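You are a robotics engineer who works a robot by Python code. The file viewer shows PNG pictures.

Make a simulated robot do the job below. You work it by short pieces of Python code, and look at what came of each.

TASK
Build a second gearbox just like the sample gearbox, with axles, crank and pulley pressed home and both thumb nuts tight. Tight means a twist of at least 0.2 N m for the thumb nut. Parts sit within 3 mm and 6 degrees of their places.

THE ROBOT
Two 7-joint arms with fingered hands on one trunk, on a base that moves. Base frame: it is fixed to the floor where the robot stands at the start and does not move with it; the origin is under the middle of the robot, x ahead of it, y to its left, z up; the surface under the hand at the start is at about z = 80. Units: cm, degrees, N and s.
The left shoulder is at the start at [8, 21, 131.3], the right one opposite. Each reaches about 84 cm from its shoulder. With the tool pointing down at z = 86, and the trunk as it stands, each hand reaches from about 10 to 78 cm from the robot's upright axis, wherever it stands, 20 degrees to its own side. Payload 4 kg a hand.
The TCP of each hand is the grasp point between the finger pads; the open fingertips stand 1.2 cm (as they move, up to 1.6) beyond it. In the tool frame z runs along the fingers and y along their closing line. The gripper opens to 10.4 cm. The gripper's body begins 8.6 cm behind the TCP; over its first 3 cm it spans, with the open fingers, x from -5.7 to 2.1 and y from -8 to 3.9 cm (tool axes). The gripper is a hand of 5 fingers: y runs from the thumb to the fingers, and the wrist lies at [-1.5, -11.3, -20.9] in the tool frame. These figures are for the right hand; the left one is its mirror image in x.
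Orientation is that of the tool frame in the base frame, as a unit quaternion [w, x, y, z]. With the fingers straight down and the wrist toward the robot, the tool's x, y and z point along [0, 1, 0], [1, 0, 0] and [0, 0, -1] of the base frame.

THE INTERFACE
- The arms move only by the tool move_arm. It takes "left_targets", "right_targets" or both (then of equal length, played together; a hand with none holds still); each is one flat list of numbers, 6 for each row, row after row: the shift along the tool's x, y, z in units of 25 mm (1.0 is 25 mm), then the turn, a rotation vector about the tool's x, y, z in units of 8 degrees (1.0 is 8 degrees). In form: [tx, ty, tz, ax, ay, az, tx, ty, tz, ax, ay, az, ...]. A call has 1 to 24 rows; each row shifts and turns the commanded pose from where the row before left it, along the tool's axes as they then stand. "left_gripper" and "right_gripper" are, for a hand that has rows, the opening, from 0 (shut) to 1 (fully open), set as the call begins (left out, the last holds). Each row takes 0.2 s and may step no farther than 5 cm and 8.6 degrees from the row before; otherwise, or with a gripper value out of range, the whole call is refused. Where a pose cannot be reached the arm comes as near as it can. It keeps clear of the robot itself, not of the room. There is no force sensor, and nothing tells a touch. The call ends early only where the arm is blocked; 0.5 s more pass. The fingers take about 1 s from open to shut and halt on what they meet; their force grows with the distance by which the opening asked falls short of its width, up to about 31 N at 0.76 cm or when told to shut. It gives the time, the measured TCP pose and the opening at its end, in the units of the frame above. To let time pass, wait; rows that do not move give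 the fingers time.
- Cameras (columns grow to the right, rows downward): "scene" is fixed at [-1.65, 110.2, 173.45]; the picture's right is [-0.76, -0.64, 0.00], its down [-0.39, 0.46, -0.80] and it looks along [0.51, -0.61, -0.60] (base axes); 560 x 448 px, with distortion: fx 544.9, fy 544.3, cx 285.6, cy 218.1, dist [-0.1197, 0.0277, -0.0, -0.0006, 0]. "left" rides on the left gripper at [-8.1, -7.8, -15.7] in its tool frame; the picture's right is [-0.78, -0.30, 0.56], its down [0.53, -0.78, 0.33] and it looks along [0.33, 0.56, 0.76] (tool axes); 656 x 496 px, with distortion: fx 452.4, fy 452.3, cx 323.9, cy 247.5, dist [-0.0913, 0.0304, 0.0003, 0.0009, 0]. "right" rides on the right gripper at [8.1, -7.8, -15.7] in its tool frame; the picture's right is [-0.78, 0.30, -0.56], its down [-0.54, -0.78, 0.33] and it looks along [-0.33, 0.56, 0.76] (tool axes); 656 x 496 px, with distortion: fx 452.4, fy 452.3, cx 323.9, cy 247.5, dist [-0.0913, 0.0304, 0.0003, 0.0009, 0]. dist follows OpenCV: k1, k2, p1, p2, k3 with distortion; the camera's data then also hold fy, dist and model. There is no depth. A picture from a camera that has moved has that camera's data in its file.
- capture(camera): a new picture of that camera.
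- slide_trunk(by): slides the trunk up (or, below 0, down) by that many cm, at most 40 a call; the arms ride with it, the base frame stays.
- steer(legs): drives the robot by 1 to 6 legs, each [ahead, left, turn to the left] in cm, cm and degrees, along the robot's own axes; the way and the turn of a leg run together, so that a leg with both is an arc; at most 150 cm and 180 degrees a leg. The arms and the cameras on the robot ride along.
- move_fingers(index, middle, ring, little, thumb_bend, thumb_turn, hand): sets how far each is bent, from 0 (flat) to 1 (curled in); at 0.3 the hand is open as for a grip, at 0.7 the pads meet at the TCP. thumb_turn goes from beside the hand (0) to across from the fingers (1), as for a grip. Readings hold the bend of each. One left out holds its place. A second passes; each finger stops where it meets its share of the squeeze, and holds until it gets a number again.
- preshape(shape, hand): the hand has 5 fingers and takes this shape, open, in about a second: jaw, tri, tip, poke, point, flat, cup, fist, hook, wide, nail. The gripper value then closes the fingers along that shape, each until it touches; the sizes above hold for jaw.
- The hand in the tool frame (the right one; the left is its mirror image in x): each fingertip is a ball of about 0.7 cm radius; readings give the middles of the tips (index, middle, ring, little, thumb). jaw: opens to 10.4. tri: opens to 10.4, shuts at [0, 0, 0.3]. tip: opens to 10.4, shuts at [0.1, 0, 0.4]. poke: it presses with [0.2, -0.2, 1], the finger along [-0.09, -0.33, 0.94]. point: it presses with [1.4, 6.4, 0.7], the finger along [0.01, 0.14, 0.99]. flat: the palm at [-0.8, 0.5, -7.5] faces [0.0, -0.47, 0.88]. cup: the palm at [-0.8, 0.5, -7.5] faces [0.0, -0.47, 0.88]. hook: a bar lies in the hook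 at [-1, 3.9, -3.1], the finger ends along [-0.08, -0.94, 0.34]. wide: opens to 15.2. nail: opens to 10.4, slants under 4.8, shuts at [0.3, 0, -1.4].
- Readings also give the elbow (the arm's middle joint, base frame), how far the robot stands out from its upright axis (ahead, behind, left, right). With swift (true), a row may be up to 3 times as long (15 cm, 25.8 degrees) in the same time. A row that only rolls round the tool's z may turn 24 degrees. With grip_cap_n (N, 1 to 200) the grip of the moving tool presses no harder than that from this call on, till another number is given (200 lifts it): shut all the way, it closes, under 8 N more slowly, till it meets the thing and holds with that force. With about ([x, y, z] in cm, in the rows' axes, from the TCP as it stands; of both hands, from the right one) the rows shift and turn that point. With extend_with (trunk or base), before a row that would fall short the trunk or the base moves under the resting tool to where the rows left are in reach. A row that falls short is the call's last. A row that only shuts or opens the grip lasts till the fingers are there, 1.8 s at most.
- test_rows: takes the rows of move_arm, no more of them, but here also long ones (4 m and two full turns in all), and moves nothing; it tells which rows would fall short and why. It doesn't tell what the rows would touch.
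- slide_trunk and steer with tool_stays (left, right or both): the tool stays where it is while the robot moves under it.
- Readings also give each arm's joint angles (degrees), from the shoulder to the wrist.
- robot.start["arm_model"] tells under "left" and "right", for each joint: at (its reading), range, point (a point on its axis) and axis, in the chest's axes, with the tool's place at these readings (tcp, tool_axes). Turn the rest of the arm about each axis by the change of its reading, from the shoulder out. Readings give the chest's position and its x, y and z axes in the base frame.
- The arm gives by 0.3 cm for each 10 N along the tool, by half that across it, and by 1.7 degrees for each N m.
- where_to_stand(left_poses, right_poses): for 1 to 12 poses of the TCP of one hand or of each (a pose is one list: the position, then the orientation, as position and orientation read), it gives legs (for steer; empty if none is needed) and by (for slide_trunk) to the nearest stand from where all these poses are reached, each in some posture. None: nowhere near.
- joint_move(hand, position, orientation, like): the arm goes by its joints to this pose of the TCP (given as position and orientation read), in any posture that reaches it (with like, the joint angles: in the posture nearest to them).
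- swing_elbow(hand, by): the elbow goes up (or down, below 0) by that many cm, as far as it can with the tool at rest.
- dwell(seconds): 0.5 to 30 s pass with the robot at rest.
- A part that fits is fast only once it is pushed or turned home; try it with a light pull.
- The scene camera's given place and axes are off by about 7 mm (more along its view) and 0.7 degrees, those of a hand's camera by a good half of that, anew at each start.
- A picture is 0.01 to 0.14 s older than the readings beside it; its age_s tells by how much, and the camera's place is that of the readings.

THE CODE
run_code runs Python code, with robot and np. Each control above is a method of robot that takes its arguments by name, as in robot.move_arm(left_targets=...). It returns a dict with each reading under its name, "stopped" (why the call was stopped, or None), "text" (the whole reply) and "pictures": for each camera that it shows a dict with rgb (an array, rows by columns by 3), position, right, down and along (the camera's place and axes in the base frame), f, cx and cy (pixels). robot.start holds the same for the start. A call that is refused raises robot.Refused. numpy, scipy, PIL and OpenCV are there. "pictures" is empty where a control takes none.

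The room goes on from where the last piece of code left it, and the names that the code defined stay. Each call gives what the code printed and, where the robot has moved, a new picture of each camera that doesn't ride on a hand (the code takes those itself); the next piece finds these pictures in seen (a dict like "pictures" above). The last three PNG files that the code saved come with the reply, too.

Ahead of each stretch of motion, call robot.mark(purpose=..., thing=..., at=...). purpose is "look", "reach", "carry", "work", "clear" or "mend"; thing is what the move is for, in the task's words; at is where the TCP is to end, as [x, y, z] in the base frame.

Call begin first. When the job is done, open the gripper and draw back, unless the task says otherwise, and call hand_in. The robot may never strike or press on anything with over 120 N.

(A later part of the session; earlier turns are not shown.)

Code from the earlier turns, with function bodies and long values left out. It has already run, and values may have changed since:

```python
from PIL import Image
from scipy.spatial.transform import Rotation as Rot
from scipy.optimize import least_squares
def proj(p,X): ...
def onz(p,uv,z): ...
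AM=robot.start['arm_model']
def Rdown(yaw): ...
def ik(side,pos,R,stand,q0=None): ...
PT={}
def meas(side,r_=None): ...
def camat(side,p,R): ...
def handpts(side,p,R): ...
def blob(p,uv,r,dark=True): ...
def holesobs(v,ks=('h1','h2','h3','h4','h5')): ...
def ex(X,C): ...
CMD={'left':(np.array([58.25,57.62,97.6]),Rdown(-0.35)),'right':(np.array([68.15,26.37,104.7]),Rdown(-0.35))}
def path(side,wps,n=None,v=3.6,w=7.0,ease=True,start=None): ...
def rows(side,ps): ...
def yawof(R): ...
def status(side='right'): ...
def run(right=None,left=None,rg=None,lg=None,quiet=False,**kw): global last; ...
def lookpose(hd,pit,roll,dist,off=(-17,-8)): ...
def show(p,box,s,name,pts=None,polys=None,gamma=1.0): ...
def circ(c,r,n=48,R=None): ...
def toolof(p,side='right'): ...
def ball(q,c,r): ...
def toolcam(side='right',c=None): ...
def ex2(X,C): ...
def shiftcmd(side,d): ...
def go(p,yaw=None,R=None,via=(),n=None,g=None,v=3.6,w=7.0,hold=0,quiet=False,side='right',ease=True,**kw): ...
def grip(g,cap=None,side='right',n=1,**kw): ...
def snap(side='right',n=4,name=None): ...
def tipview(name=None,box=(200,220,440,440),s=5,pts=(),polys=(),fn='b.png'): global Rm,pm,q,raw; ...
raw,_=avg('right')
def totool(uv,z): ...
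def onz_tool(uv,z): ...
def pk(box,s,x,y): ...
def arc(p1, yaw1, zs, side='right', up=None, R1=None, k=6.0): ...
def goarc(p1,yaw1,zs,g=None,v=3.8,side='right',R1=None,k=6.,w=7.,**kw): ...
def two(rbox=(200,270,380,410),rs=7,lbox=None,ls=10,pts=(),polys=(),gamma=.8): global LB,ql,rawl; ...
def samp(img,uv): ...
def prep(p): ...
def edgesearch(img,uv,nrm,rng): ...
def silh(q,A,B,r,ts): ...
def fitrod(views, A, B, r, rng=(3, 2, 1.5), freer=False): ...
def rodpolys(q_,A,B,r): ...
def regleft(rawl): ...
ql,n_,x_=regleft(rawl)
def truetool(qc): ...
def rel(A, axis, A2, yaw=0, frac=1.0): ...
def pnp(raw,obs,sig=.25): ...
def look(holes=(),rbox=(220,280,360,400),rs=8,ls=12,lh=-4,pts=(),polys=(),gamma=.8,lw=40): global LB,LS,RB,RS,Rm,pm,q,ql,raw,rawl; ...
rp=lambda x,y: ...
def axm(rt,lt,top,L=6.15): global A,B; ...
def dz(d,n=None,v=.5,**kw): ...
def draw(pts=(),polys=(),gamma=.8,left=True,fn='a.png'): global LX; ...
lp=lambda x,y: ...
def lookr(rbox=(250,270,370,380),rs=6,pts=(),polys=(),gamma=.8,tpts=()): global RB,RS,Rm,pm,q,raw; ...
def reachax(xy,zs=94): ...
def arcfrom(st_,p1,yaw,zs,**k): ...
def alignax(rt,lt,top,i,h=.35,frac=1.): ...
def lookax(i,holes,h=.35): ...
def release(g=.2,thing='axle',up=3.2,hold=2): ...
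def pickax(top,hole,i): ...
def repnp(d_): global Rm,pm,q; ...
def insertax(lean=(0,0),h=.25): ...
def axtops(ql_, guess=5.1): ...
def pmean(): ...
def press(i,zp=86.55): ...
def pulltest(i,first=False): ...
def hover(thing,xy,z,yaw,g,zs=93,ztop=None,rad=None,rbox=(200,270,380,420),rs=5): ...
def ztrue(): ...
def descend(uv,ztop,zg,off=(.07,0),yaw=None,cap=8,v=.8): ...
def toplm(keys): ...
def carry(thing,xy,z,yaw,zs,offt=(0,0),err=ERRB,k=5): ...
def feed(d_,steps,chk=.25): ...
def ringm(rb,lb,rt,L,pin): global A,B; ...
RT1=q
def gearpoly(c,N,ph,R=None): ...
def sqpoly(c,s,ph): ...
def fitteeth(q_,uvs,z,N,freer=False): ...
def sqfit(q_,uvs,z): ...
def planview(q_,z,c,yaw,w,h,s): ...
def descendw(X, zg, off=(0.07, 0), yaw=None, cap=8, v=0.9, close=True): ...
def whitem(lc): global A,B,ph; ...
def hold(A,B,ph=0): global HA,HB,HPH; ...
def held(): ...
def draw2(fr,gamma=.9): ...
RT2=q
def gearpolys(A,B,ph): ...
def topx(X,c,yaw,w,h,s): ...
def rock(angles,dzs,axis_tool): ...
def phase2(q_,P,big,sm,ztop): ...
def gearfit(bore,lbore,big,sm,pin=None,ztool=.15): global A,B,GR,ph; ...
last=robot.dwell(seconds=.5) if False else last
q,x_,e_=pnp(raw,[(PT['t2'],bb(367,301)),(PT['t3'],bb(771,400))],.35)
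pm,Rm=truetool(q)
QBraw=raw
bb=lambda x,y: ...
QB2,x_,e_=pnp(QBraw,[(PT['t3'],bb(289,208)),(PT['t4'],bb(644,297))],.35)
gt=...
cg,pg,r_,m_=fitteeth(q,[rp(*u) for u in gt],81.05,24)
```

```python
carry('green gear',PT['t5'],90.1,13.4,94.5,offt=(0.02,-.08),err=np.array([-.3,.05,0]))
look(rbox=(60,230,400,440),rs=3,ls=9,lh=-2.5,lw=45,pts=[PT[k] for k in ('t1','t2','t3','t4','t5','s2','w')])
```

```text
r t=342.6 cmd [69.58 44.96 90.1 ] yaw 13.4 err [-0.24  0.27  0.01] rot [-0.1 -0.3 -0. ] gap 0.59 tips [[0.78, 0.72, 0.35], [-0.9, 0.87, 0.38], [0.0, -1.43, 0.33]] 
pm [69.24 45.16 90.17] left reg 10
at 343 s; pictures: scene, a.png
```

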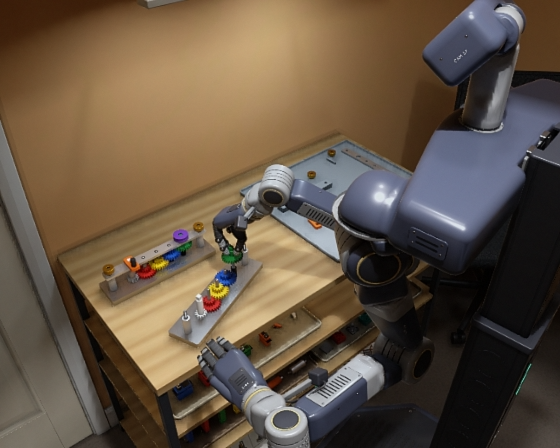

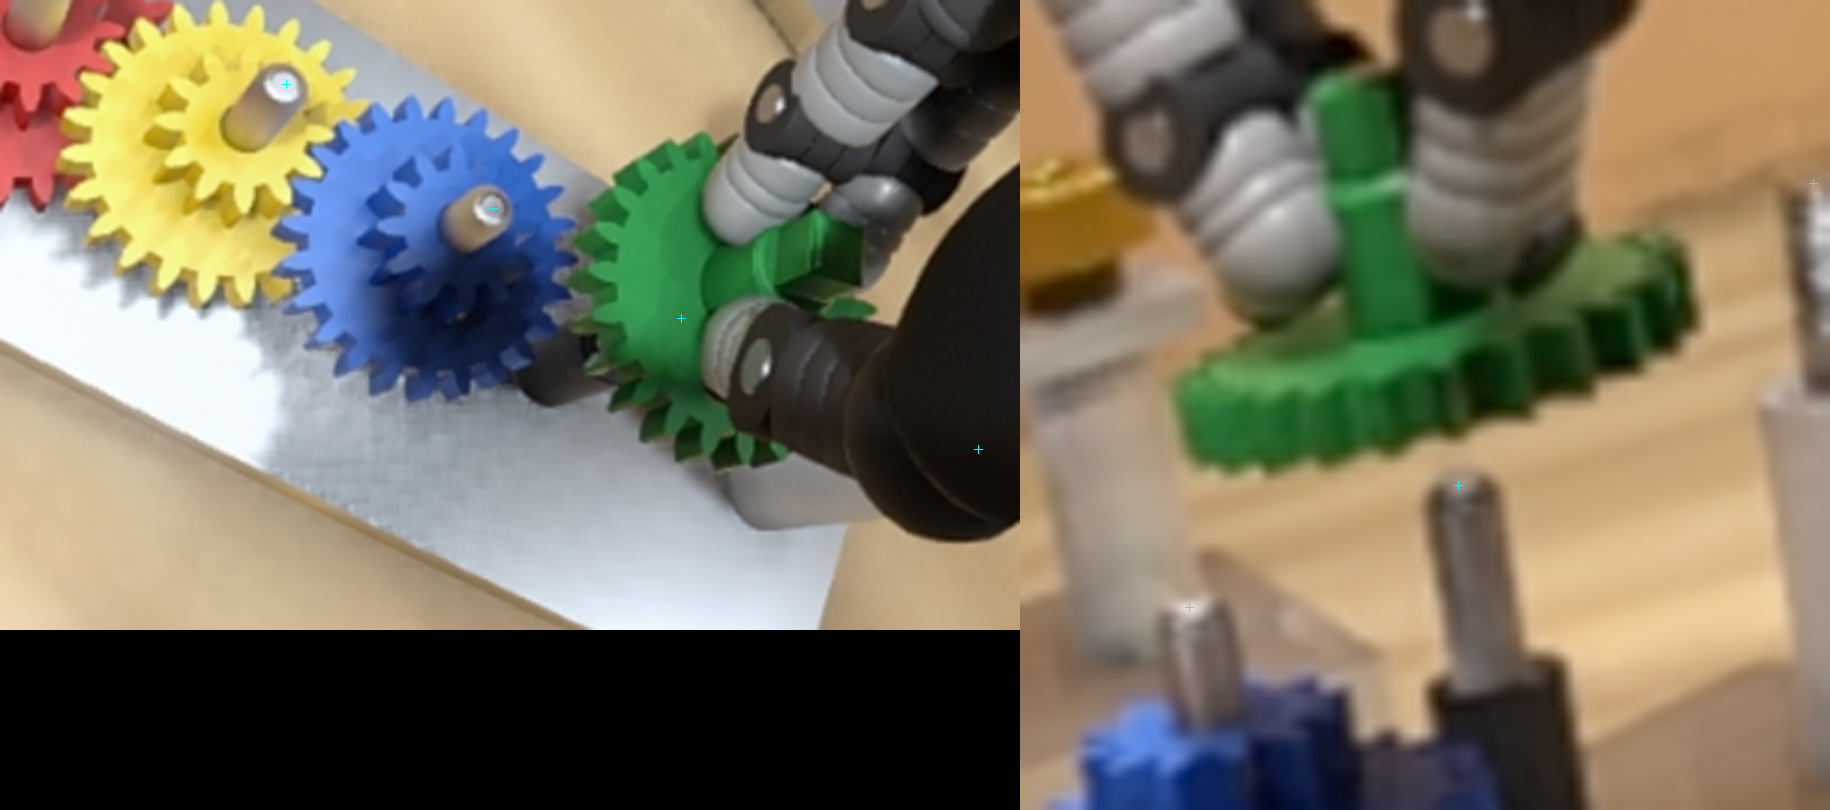

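```python
repnp({'t3':(284,85),'t4':(491,208)})
RB=(240,260,370,400);RS=6
Ag=pm+Rm@[.02,-.1,2.28]
def greenpolys(A,B,ph):
    ax=(B-A)/np.linalg.norm(B-A);R=Rot.from_rotvec(np.cross([0,0,1],ax)).as_matrix()
    return [gearpoly(A+ax*.8,24,ph+7.5,R),circ(A,2.6,R=R),circ(A+ax*.8,.7,R=R),circ(A+ax*2.35,.7,R=R),(sqpoly([0,0,0],.87,ph)@R.T+A+ax*3.37)]
draw(polys=greenpolys(Ag,Ag-Rm[:,2]*3.37,13.4));print(Ag-PT['t5'])
draw(fn='b.png')
```

```text
pnp [ 0.03 -0.01 -0.    0.    0.02 -0.  ] [[-0.0, -0.0], [0.1, 0.0]] pm [69.26 45.15 90.19]
[-0.03  0.13  1.16]
at 343 s; pictures: a.png, b.png
```

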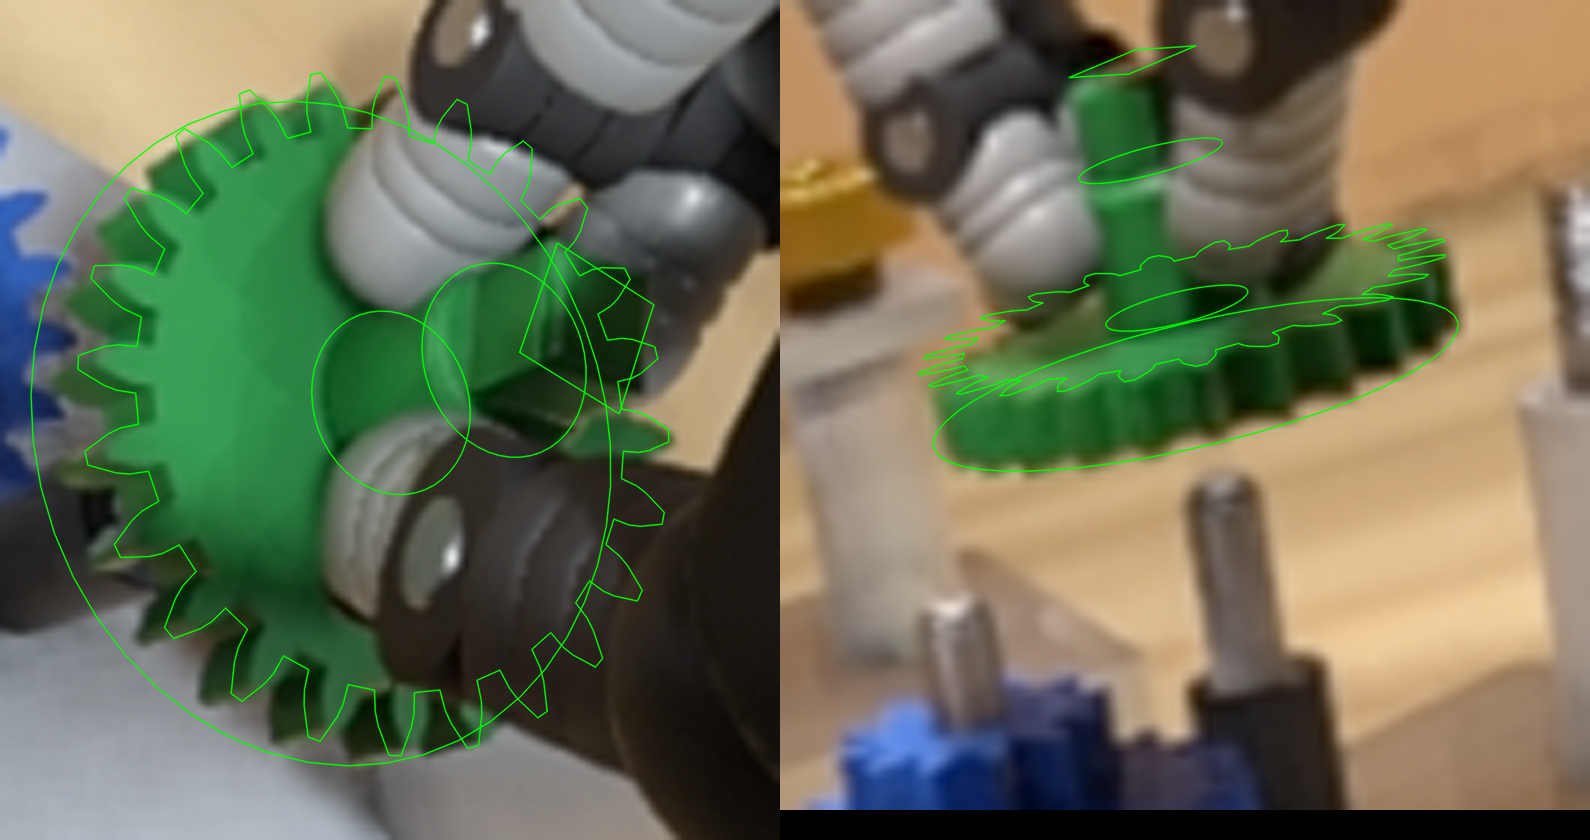

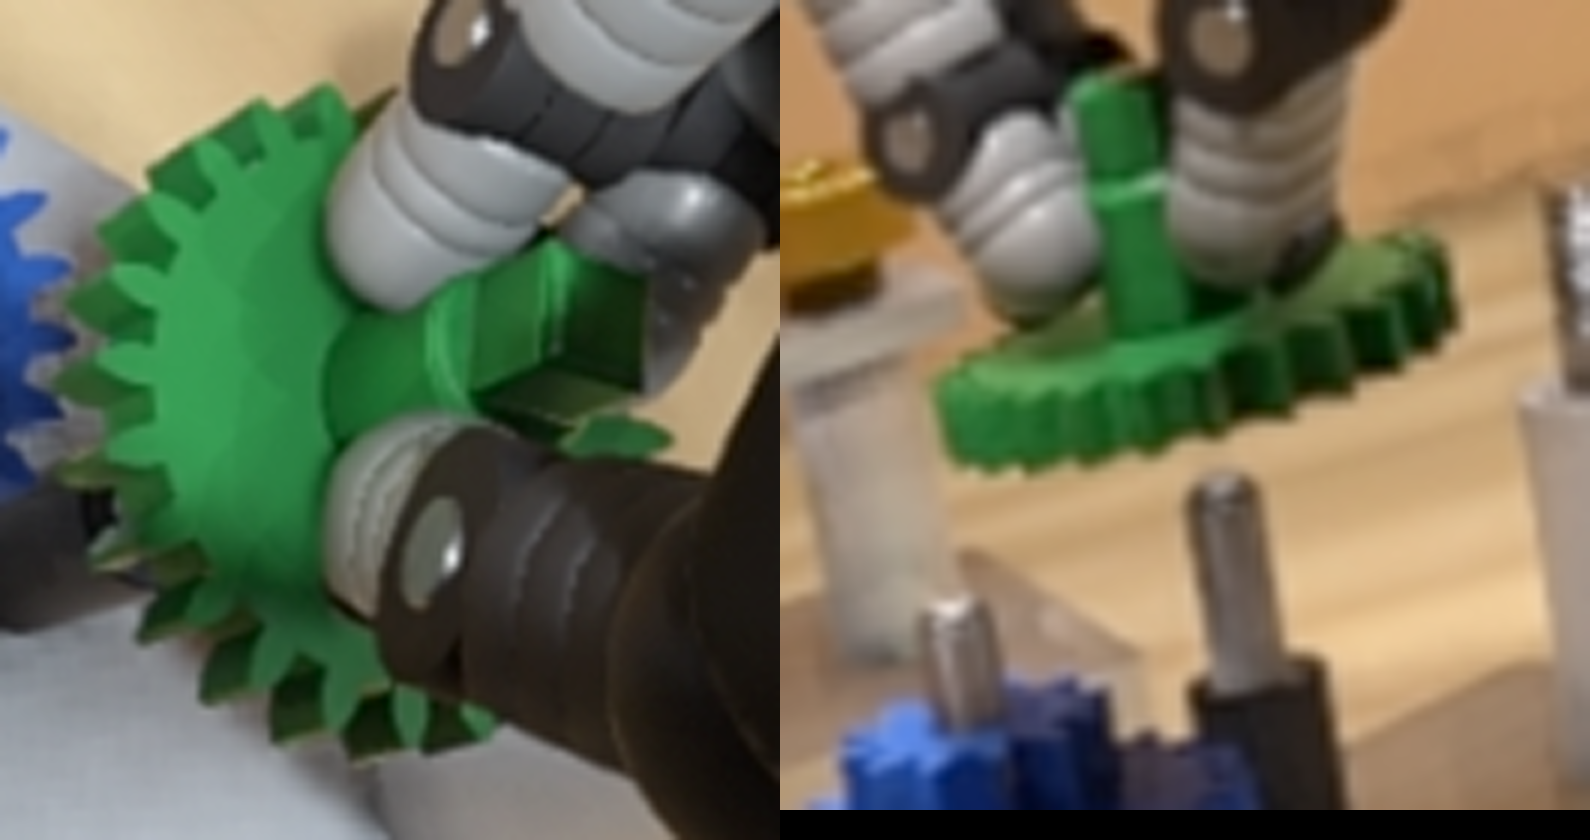

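```python
Ut=np.array([rp(*u) for u in [(329,87),(263,103),(199,146),(149,200),(112,271),(98,357),(104,448),(190,619),(256,682),(331,731),(413,747),(487,735),(670,437)]])
Ub=np.array([rp(*u) for u in [(149,178),(100,230),(65,303),(55,385),(62,473),(92,560),(137,637),(199,699),(273,740),(351,759)]])
def gm(x):
    R=Rot.from_rotvec(np.radians([x[3],x[4],0])).as_matrix();a=np.radians(x[5]+7.5+15*np.arange(24));o=x[6]*np.c_[np.cos(a),np.sin(a),0*a]@R.T
    return x[:3]+o,x[:3]+o+R[:,2]*.8,x[:3]+R[:,2]*x[7]
x=np.r_[Ag,0,0,13.4,2.56,3.33];Al=proj(ql,Ag)[0]+np.array([1,-1])/9
for it in range(2):
    Mb,Mt,_=gm(x);ib=np.linalg.norm(proj(q,Mb)[None]-Ub[:,None],axis=2).argmin(1);i2=np.linalg.norm(proj(q,Mt)[None]-Ut[:,None],axis=2).argmin(1)
    def f(x):
        Mb,Mt,T=gm(x);return np.r_[(proj(q,Mb[ib])-Ub).ravel()/.6,(proj(q,Mt[i2])-Ut).ravel()/.6,(proj(q,T)[0]-rp(597,320))/.4,(proj(ql,T)[0]-lp(1130,78))/.6,(proj(ql,x[:3])[0]-Al)/.4,(x[6]-2.57)/.03,(x[7]-3.35)/.06]
    s=least_squares(f,x,loss='soft_l1');x=s.x
A=x[:3];B=gm(x)[2];print(x,np.sqrt(np.mean(s.fun**2)),A-PT['t5'],'tilt',np.degrees((B-A)[:2]/3.35),'tool',Rm.T@(A-pm))
draw(polys=greenpolys(A,B,x[5]))
```

```text
[69.24 45.02 87.85 -1.13  1.5  12.48  2.54  3.32] 0.7466917507374776 [0.04 0.01 1.11] tilt [1.49 1.12] tool [-0.11 -0.06  2.34]
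at 343 s; pictures: a.png
```

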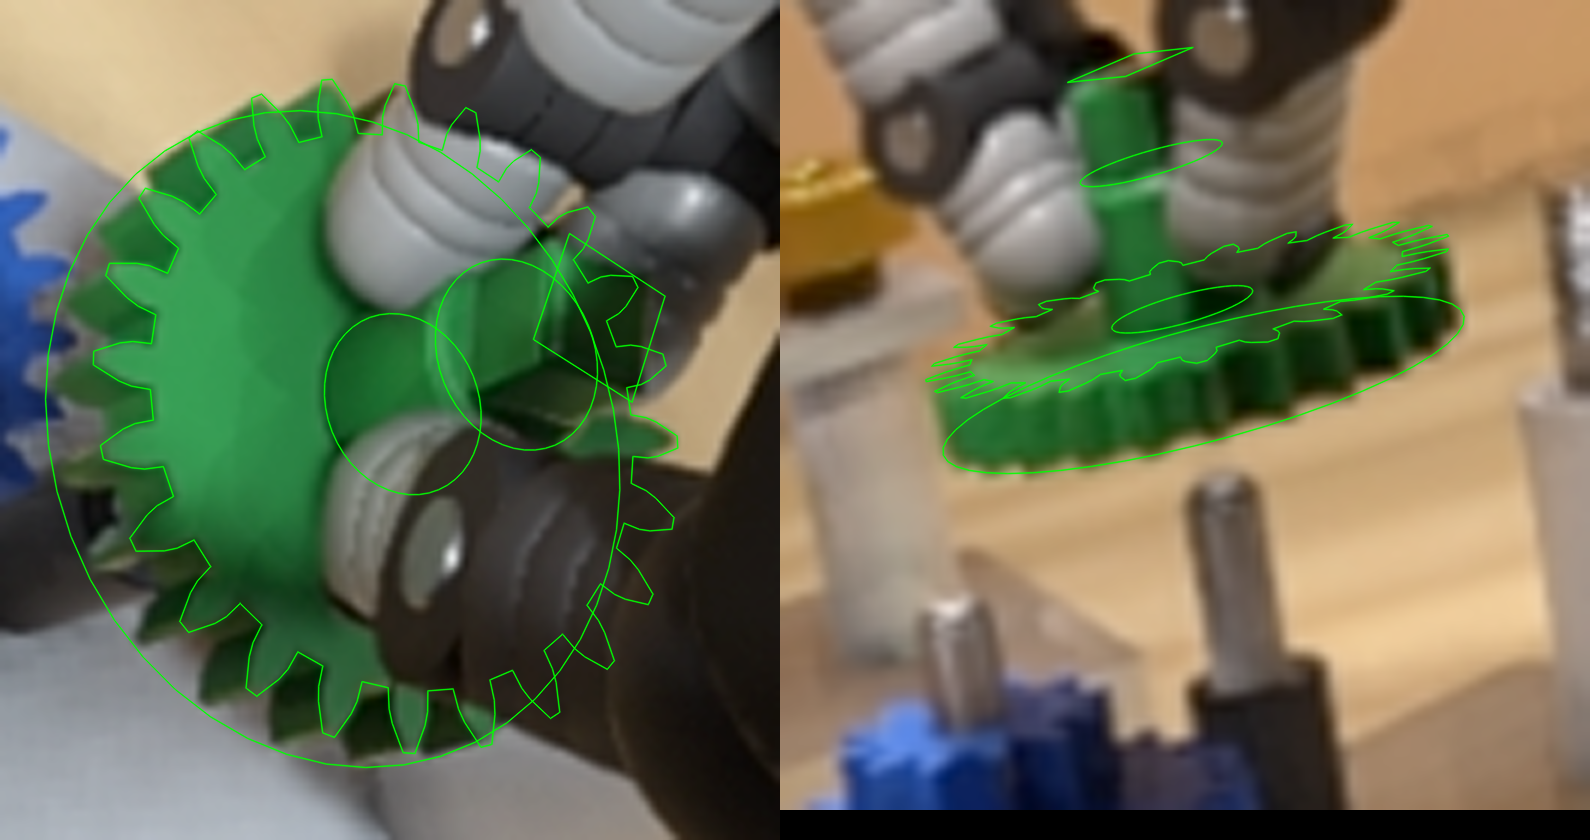

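```python
hold(A+[0,.03,0],B+[0,.03,0],x[5])
p,R=rel(A+[0,.03,0],B-A,PT['t5']+[0,0,.25],yaw=.9,frac=.8)
robot.mark(purpose='carry',thing='green gear',at=(p-[0,0,2.3]).tolist())
go(p,R=R,n=2)
look(rbox=(60,230,400,440),rs=3,ls=9,lh=-2.5,lw=42)
draw([PT[k] for k in ('t3','t4','t5')],greenpolys(*held()));print(held()[0]-PT['t5'])
```

```text
r t=343.4 cmd [69.49 44.88 89.24] yaw 14.3 err [-0.38  0.17 -0.06] rot [-0.3 -0.   0.2] gap 0.66 tips [[0.78, 0.72, 0.35], [-0.86, 0.76, 0.29], [0.0, -1.43, 0.33]] 
pm [69.15 44.99 89.15] left reg 10
[-0.02 -0.08  0.07]
at 343 s; pictures: scene, a.png
```

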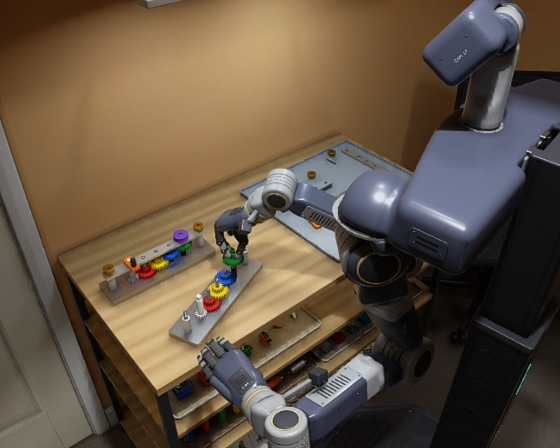

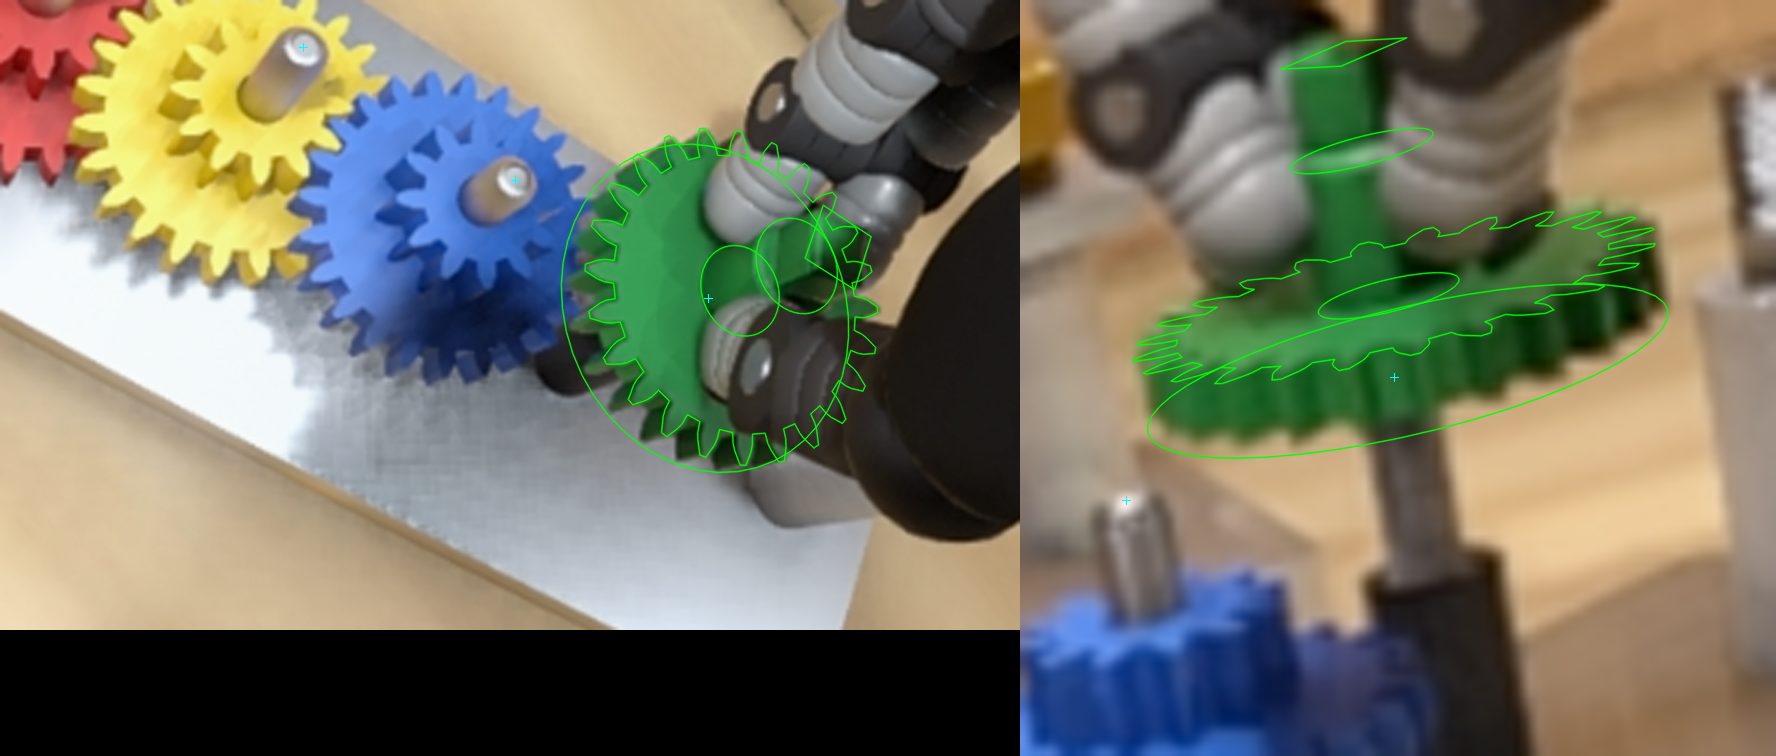

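```python
ok=feed([.05,.06,0],[.2,.45,.75],chk=.2)
if ok:
    dz(-.65,n=2)
    robot.mark(purpose='work',thing='green gear',at=(CMD['right'][0]-[0,0,.85]).tolist())
    rock([0,1.5,-1.5,1,0,0],[-.15,-.3,-.45,-.65,-.85,-.85],HA*[1,1,0])
look(rbox=(60,230,400,440),rs=3,ls=9,lh=-2.5,lw=42)
print(held()[0]-PT['h5'],pmean()-CMD['right'][0])
Af=PT['h5']+[0,0,3.08];draw([PT[k] for k in ('t3','t4')],polys=greenpolys(Af,Af+[0,0,3.35],13.4))
```

```text
r t=345.3 cmd [69.54 44.94 88.49] yaw 14.3 err [-0.23  0.22  0.02] rot [-0.2 -0.1  0.4] gap 0.66 tips [[0.78, 0.72, 0.35], [-0.86, 0.76, 0.29], [0.0, -1.43, 0.33]] 
ez -0.02
r t=346.2 cmd [69.54 44.94 87.84] yaw 14.3 err [-0.3   0.2   0.01] rot [-0.2 -0.1  0.2] gap 0.66 tips [[0.78, 0.72, 0.35], [-0.86, 0.76, 0.29], [0.0, -1.43, 0.33]] 
r t=347.8 cmd [69.54 44.94 86.99] yaw 14.3 err [-0.26  0.17 -0.02] rot [-0.2  0.2  0.4] gap 0.5 tips [[0.92, 0.74, 0.4], [-0.89, 0.74, 0.46], [0.11, -1.29, 0.35]] 
pm [69.15 45.12 87.12] left reg 8
[-0.03  0.05  3.16] [-0.32  0.18  0.05]
at 348 s; pictures: scene, a.png
```

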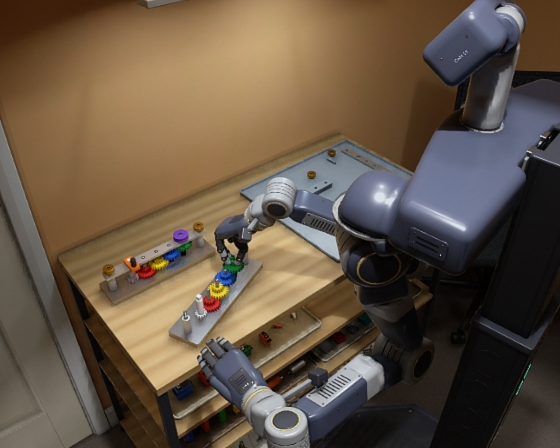

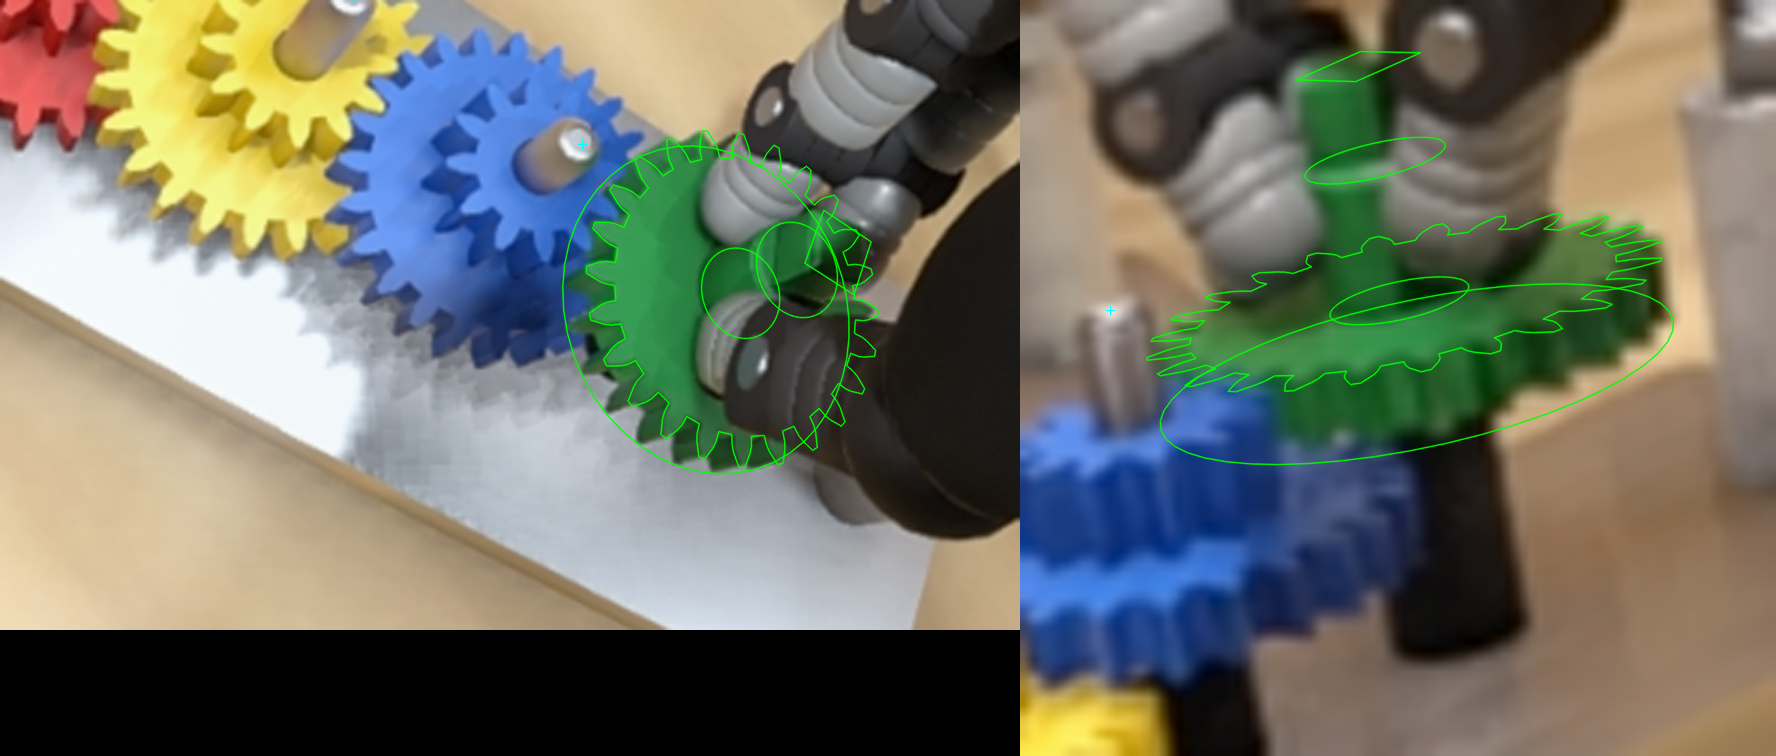

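```python
release(g=.28,thing='green gear',up=3.6)
look(rbox=(100,220,400,440),rs=3,ls=9,lh=-5,lw=42)
draw([PT[k] for k in ('t3','t4')],polys=greenpolys(Af,Af+[0,0,3.35],13.4));QG=(q,raw,RB,RS)
print(type(RT1),RT1['position'],RT2['position'])
ims=[planview(v,80.85,(71.2,-21.4),82,36,14,40) for v in (RT1,RT2)]
Image.fromarray(np.vstack(ims)).save('b.png')
```

```text
r t=350.2 cmd [69.54 44.94 90.59] yaw 14.3 err [-0.3   0.02  0.08] rot [-0.3 -0.   0.2] gap 2.9 tips [[0.94, 2.19, 0.43], [-0.93, 2.03, 0.39], [-0.08, -2.3, 0.34]] 
pm [69.27 45.01 90.65] left reg 10
<class 'dict'> [ 45.22 -10.51 101.92] [ 79.91  -1.55 102.98]
at 350 s; pictures: scene, a.png, b.png
```

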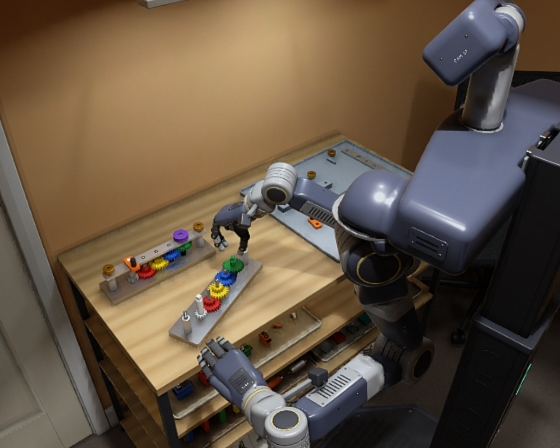

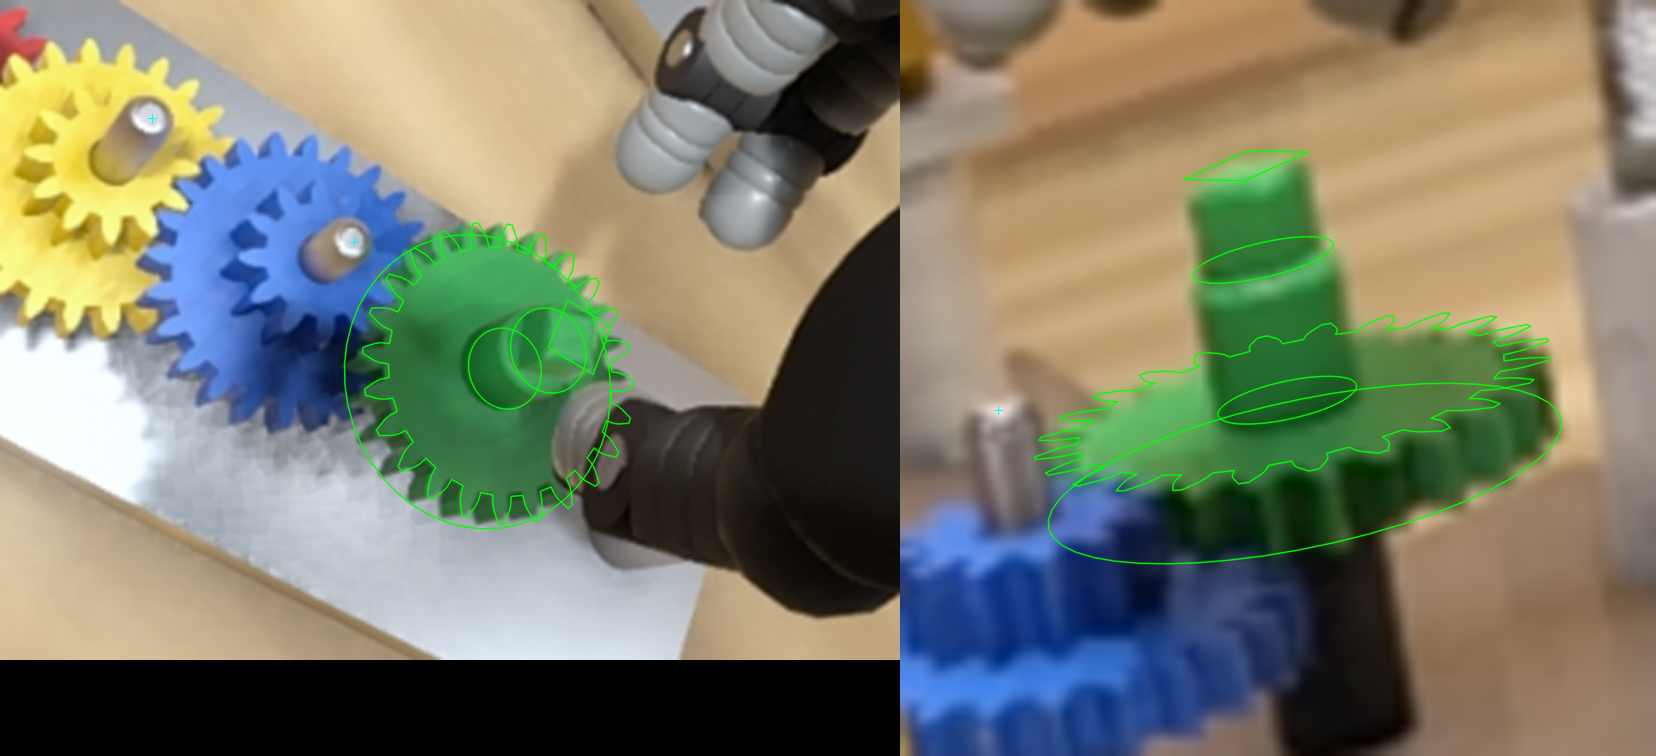

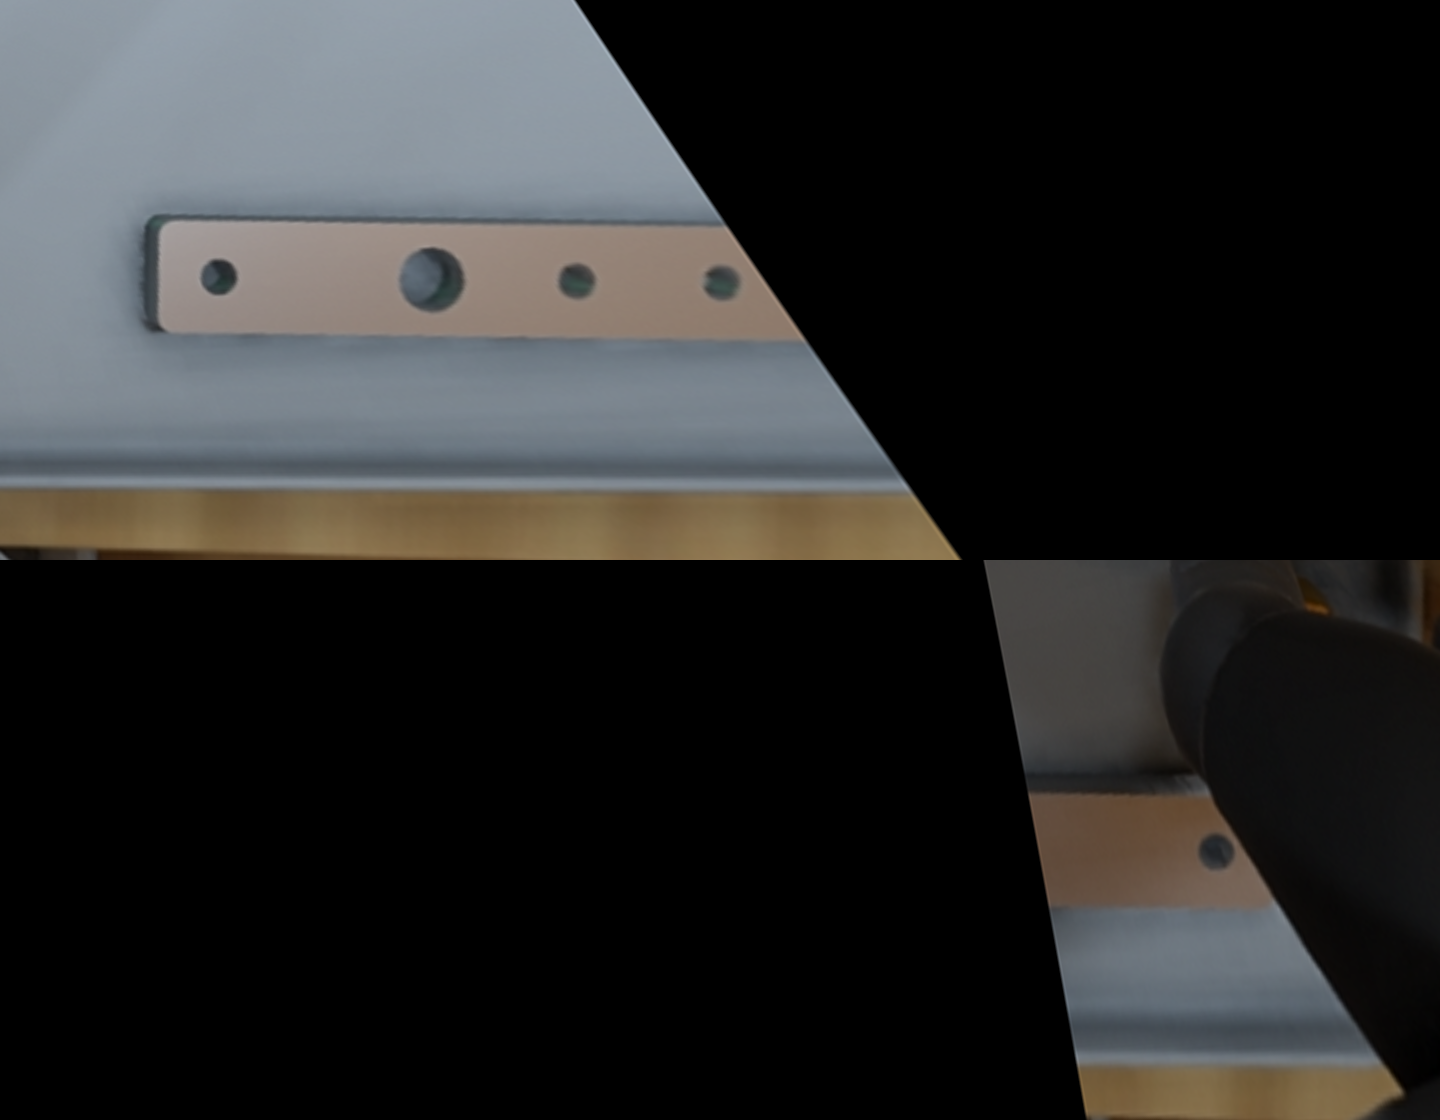

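```python
tp=np.array([71.3,-21.45,84.4])
ps=path('right',arc(tp,-98.7,93,k=6),v=3.8,w=7)
print(len(ps))
ps2=ps[::2]+[ps[-1],(tp-[0,0,3],Rdown(-98.7))]
r_=robot.test_rows(right_targets=rows('right',ps2));print(r_['text'])
st=(19.41,33.94,-.4,121.3);qq=np.array(last['right_joint angles'])
for p_,R_ in ps2[::2]+ps2[-1:]:
    e,qq=ik('right',p_,R_,st,qq);print(p_,round(yawof(R_)),round(e,2),qq.round(0))
print(AM['right']['range'])
```

```text
23
every row is in reach
right fingertips at the last pose, as now bent (base frame): [[72.1, -23.6, 81.2], [70.3, -23.2, 81.2], [69.1, -20.2, 87.1], [67.9, -19.9, 87.8], [71.8, -19.0, 81.3]]
[69.56 44.16 91.99] 12 0.0 [-60.  38.  26.  84. -29. -81.  16.]
[69.91 30.99 93.  ] -9 0.0 [-62.  35.  41.  98. -38. -87.  17.]
[70.26 17.66 93.  ] -29 0.0 [-59.  37.  57. 104. -46. -85.  15.]
[70.61  4.33 93.  ] -50 0.0 [-46.  46.  67. 101. -55. -78.  13.]
[70.97 -9.01 93.  ] -70 0.0 [-25.  57.  69.  88. -66. -71.  19.]
[ 71.28 -20.71  89.32] -91 0.0 [ -3.  62.  67.  63. -78. -66.  41.]
[ 71.3  -21.45  84.4 ] -99 0.0 [  2.  58.  63.  53. -79. -67.  57.]
[ 71.3  -21.45  81.4 ] -99 0.0 [  4.  54.  60.  49. -77. -65.  61.]
[[-107.0, 107.0], [-66.0, 124.0], [-147.0, 147.0], [2.0, 147.0], [-164.0, 164.0], [-115.0, 115.0], [-172.0, 172.0]]
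at 350 s; pictures: scene
```

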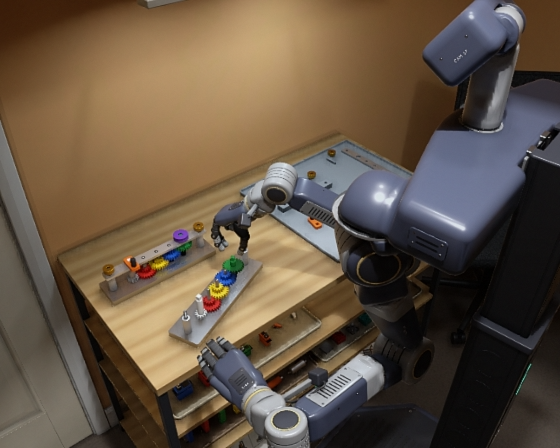

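```python
robot.mark(purpose='reach',thing='top plate',at=tp.tolist())
goarc(tp,-98.7,93,g=.42,k=6)
lookr(rbox=(0,100,656,496),rs=2)
Image.fromarray(planview(q,80.85,(71.2,-21.4),82,36,14,40)).save('b.png');print(last['right_elbow'],last['right_joint angles'])
```

```text
r t=355.9 cmd [ 71.3  -21.45  84.4 ] yaw -98.7 err [0.24 0.43 0.29] rot [-0.1 -0.2  0.2] gap 4.26 tips [[0.92, 2.9, 0.35], [-0.84, 2.86, 0.37], [0.01, -2.97, 0.3]] 
pm [ 71.48 -21.16  84.65]
[49.63, 10.99, 101.79] [7.9, 51.6, 43.2, 52.8, -64.1, -74.5, 60.3]
at 356 s; pictures: scene, a.png, b.png
```

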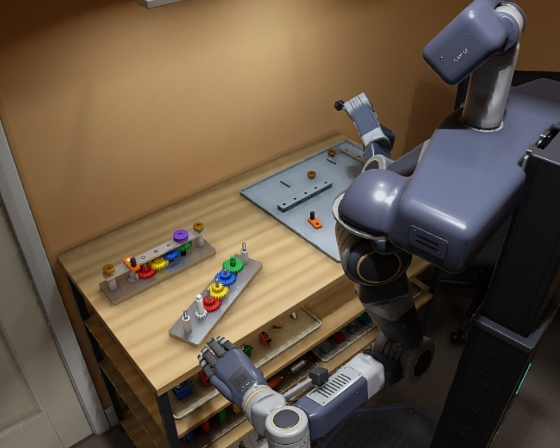

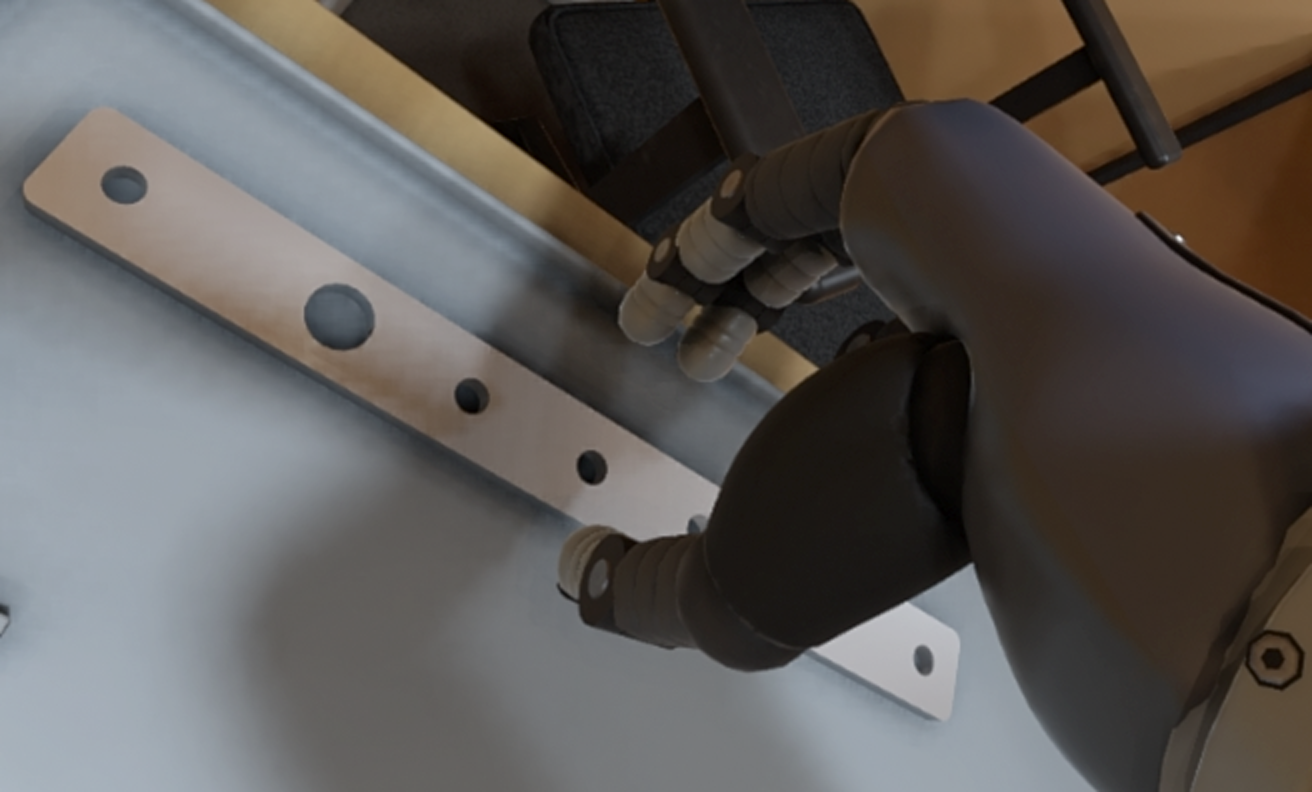

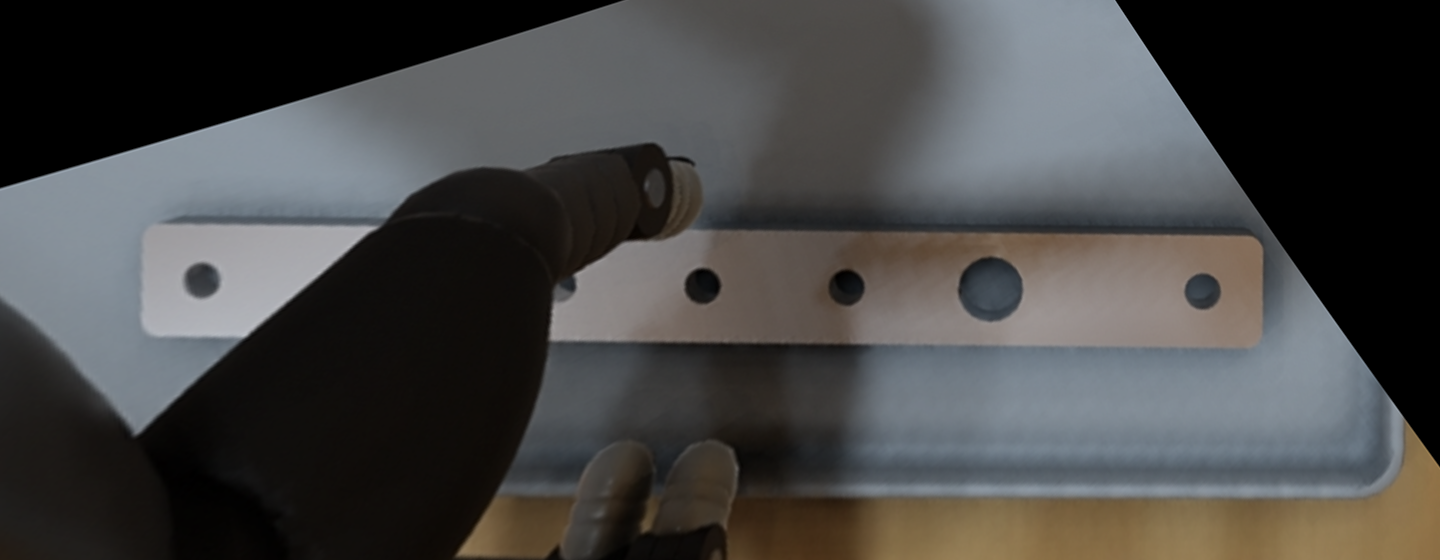

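```python
H=[onz(q,rp(*u),80.85) for u in [(124,185),(339,316),(472,396),(592,467),(923,660)]]
print(np.array(H),np.linalg.norm(H[0]-H[4]));hd=np.degrees(np.arctan2(*(H[0]-H[4])[[1,0]]));C=(H[0]+H[4])/2;print(hd,C,Rm.T@(C-pm),yawof(Rm))
c,R=CMD['right'];t=Rm.T@(C-pm);yw=yawof(R)+(hd-90-yawof(Rm))
R2=Rdown(yw);p=c+R@[t[0],t[1],0]-R2@[.02,-.05,0];p[2]=c[2]-(t[2]+.6-1.12);print(p,yw)
robot.mark(purpose='reach',thing='top plate',at=p.tolist())
run(right=[(c+(p-c)*[min(1,2*f),min(1,2*f),f],R2) for f in (.3,.6,.8,.92,1)])
lookr(rbox=(0,100,656,496),rs=2)
```

```text
[[ 83.1  -23.34  80.85]
 [ 77.87 -22.56  80.85]
 [ 74.29 -22.02  80.85]
 [ 70.73 -21.48  80.85]
 [ 58.38 -19.59  80.85]] 25.004217320542
-8.627579647773993 [ 70.74 -21.47  80.85] [-0.7   0.41  3.8 ] -98.40098588656522
[ 70.52 -21.79  81.12] -98.92659376120876
r t=357.3 cmd [ 70.52 -21.79  81.12] yaw -98.9 err [0.22 0.14 0.44] rot [-0.1 -0.2  0.7] gap 4.35 tips [[0.92, 2.9, 0.35], [-0.84, 2.86, 0.37], [0.01, -2.97, 0.3]] 
pm [ 70.76 -21.7   81.67]
at 357 s; pictures: scene, a.png
```

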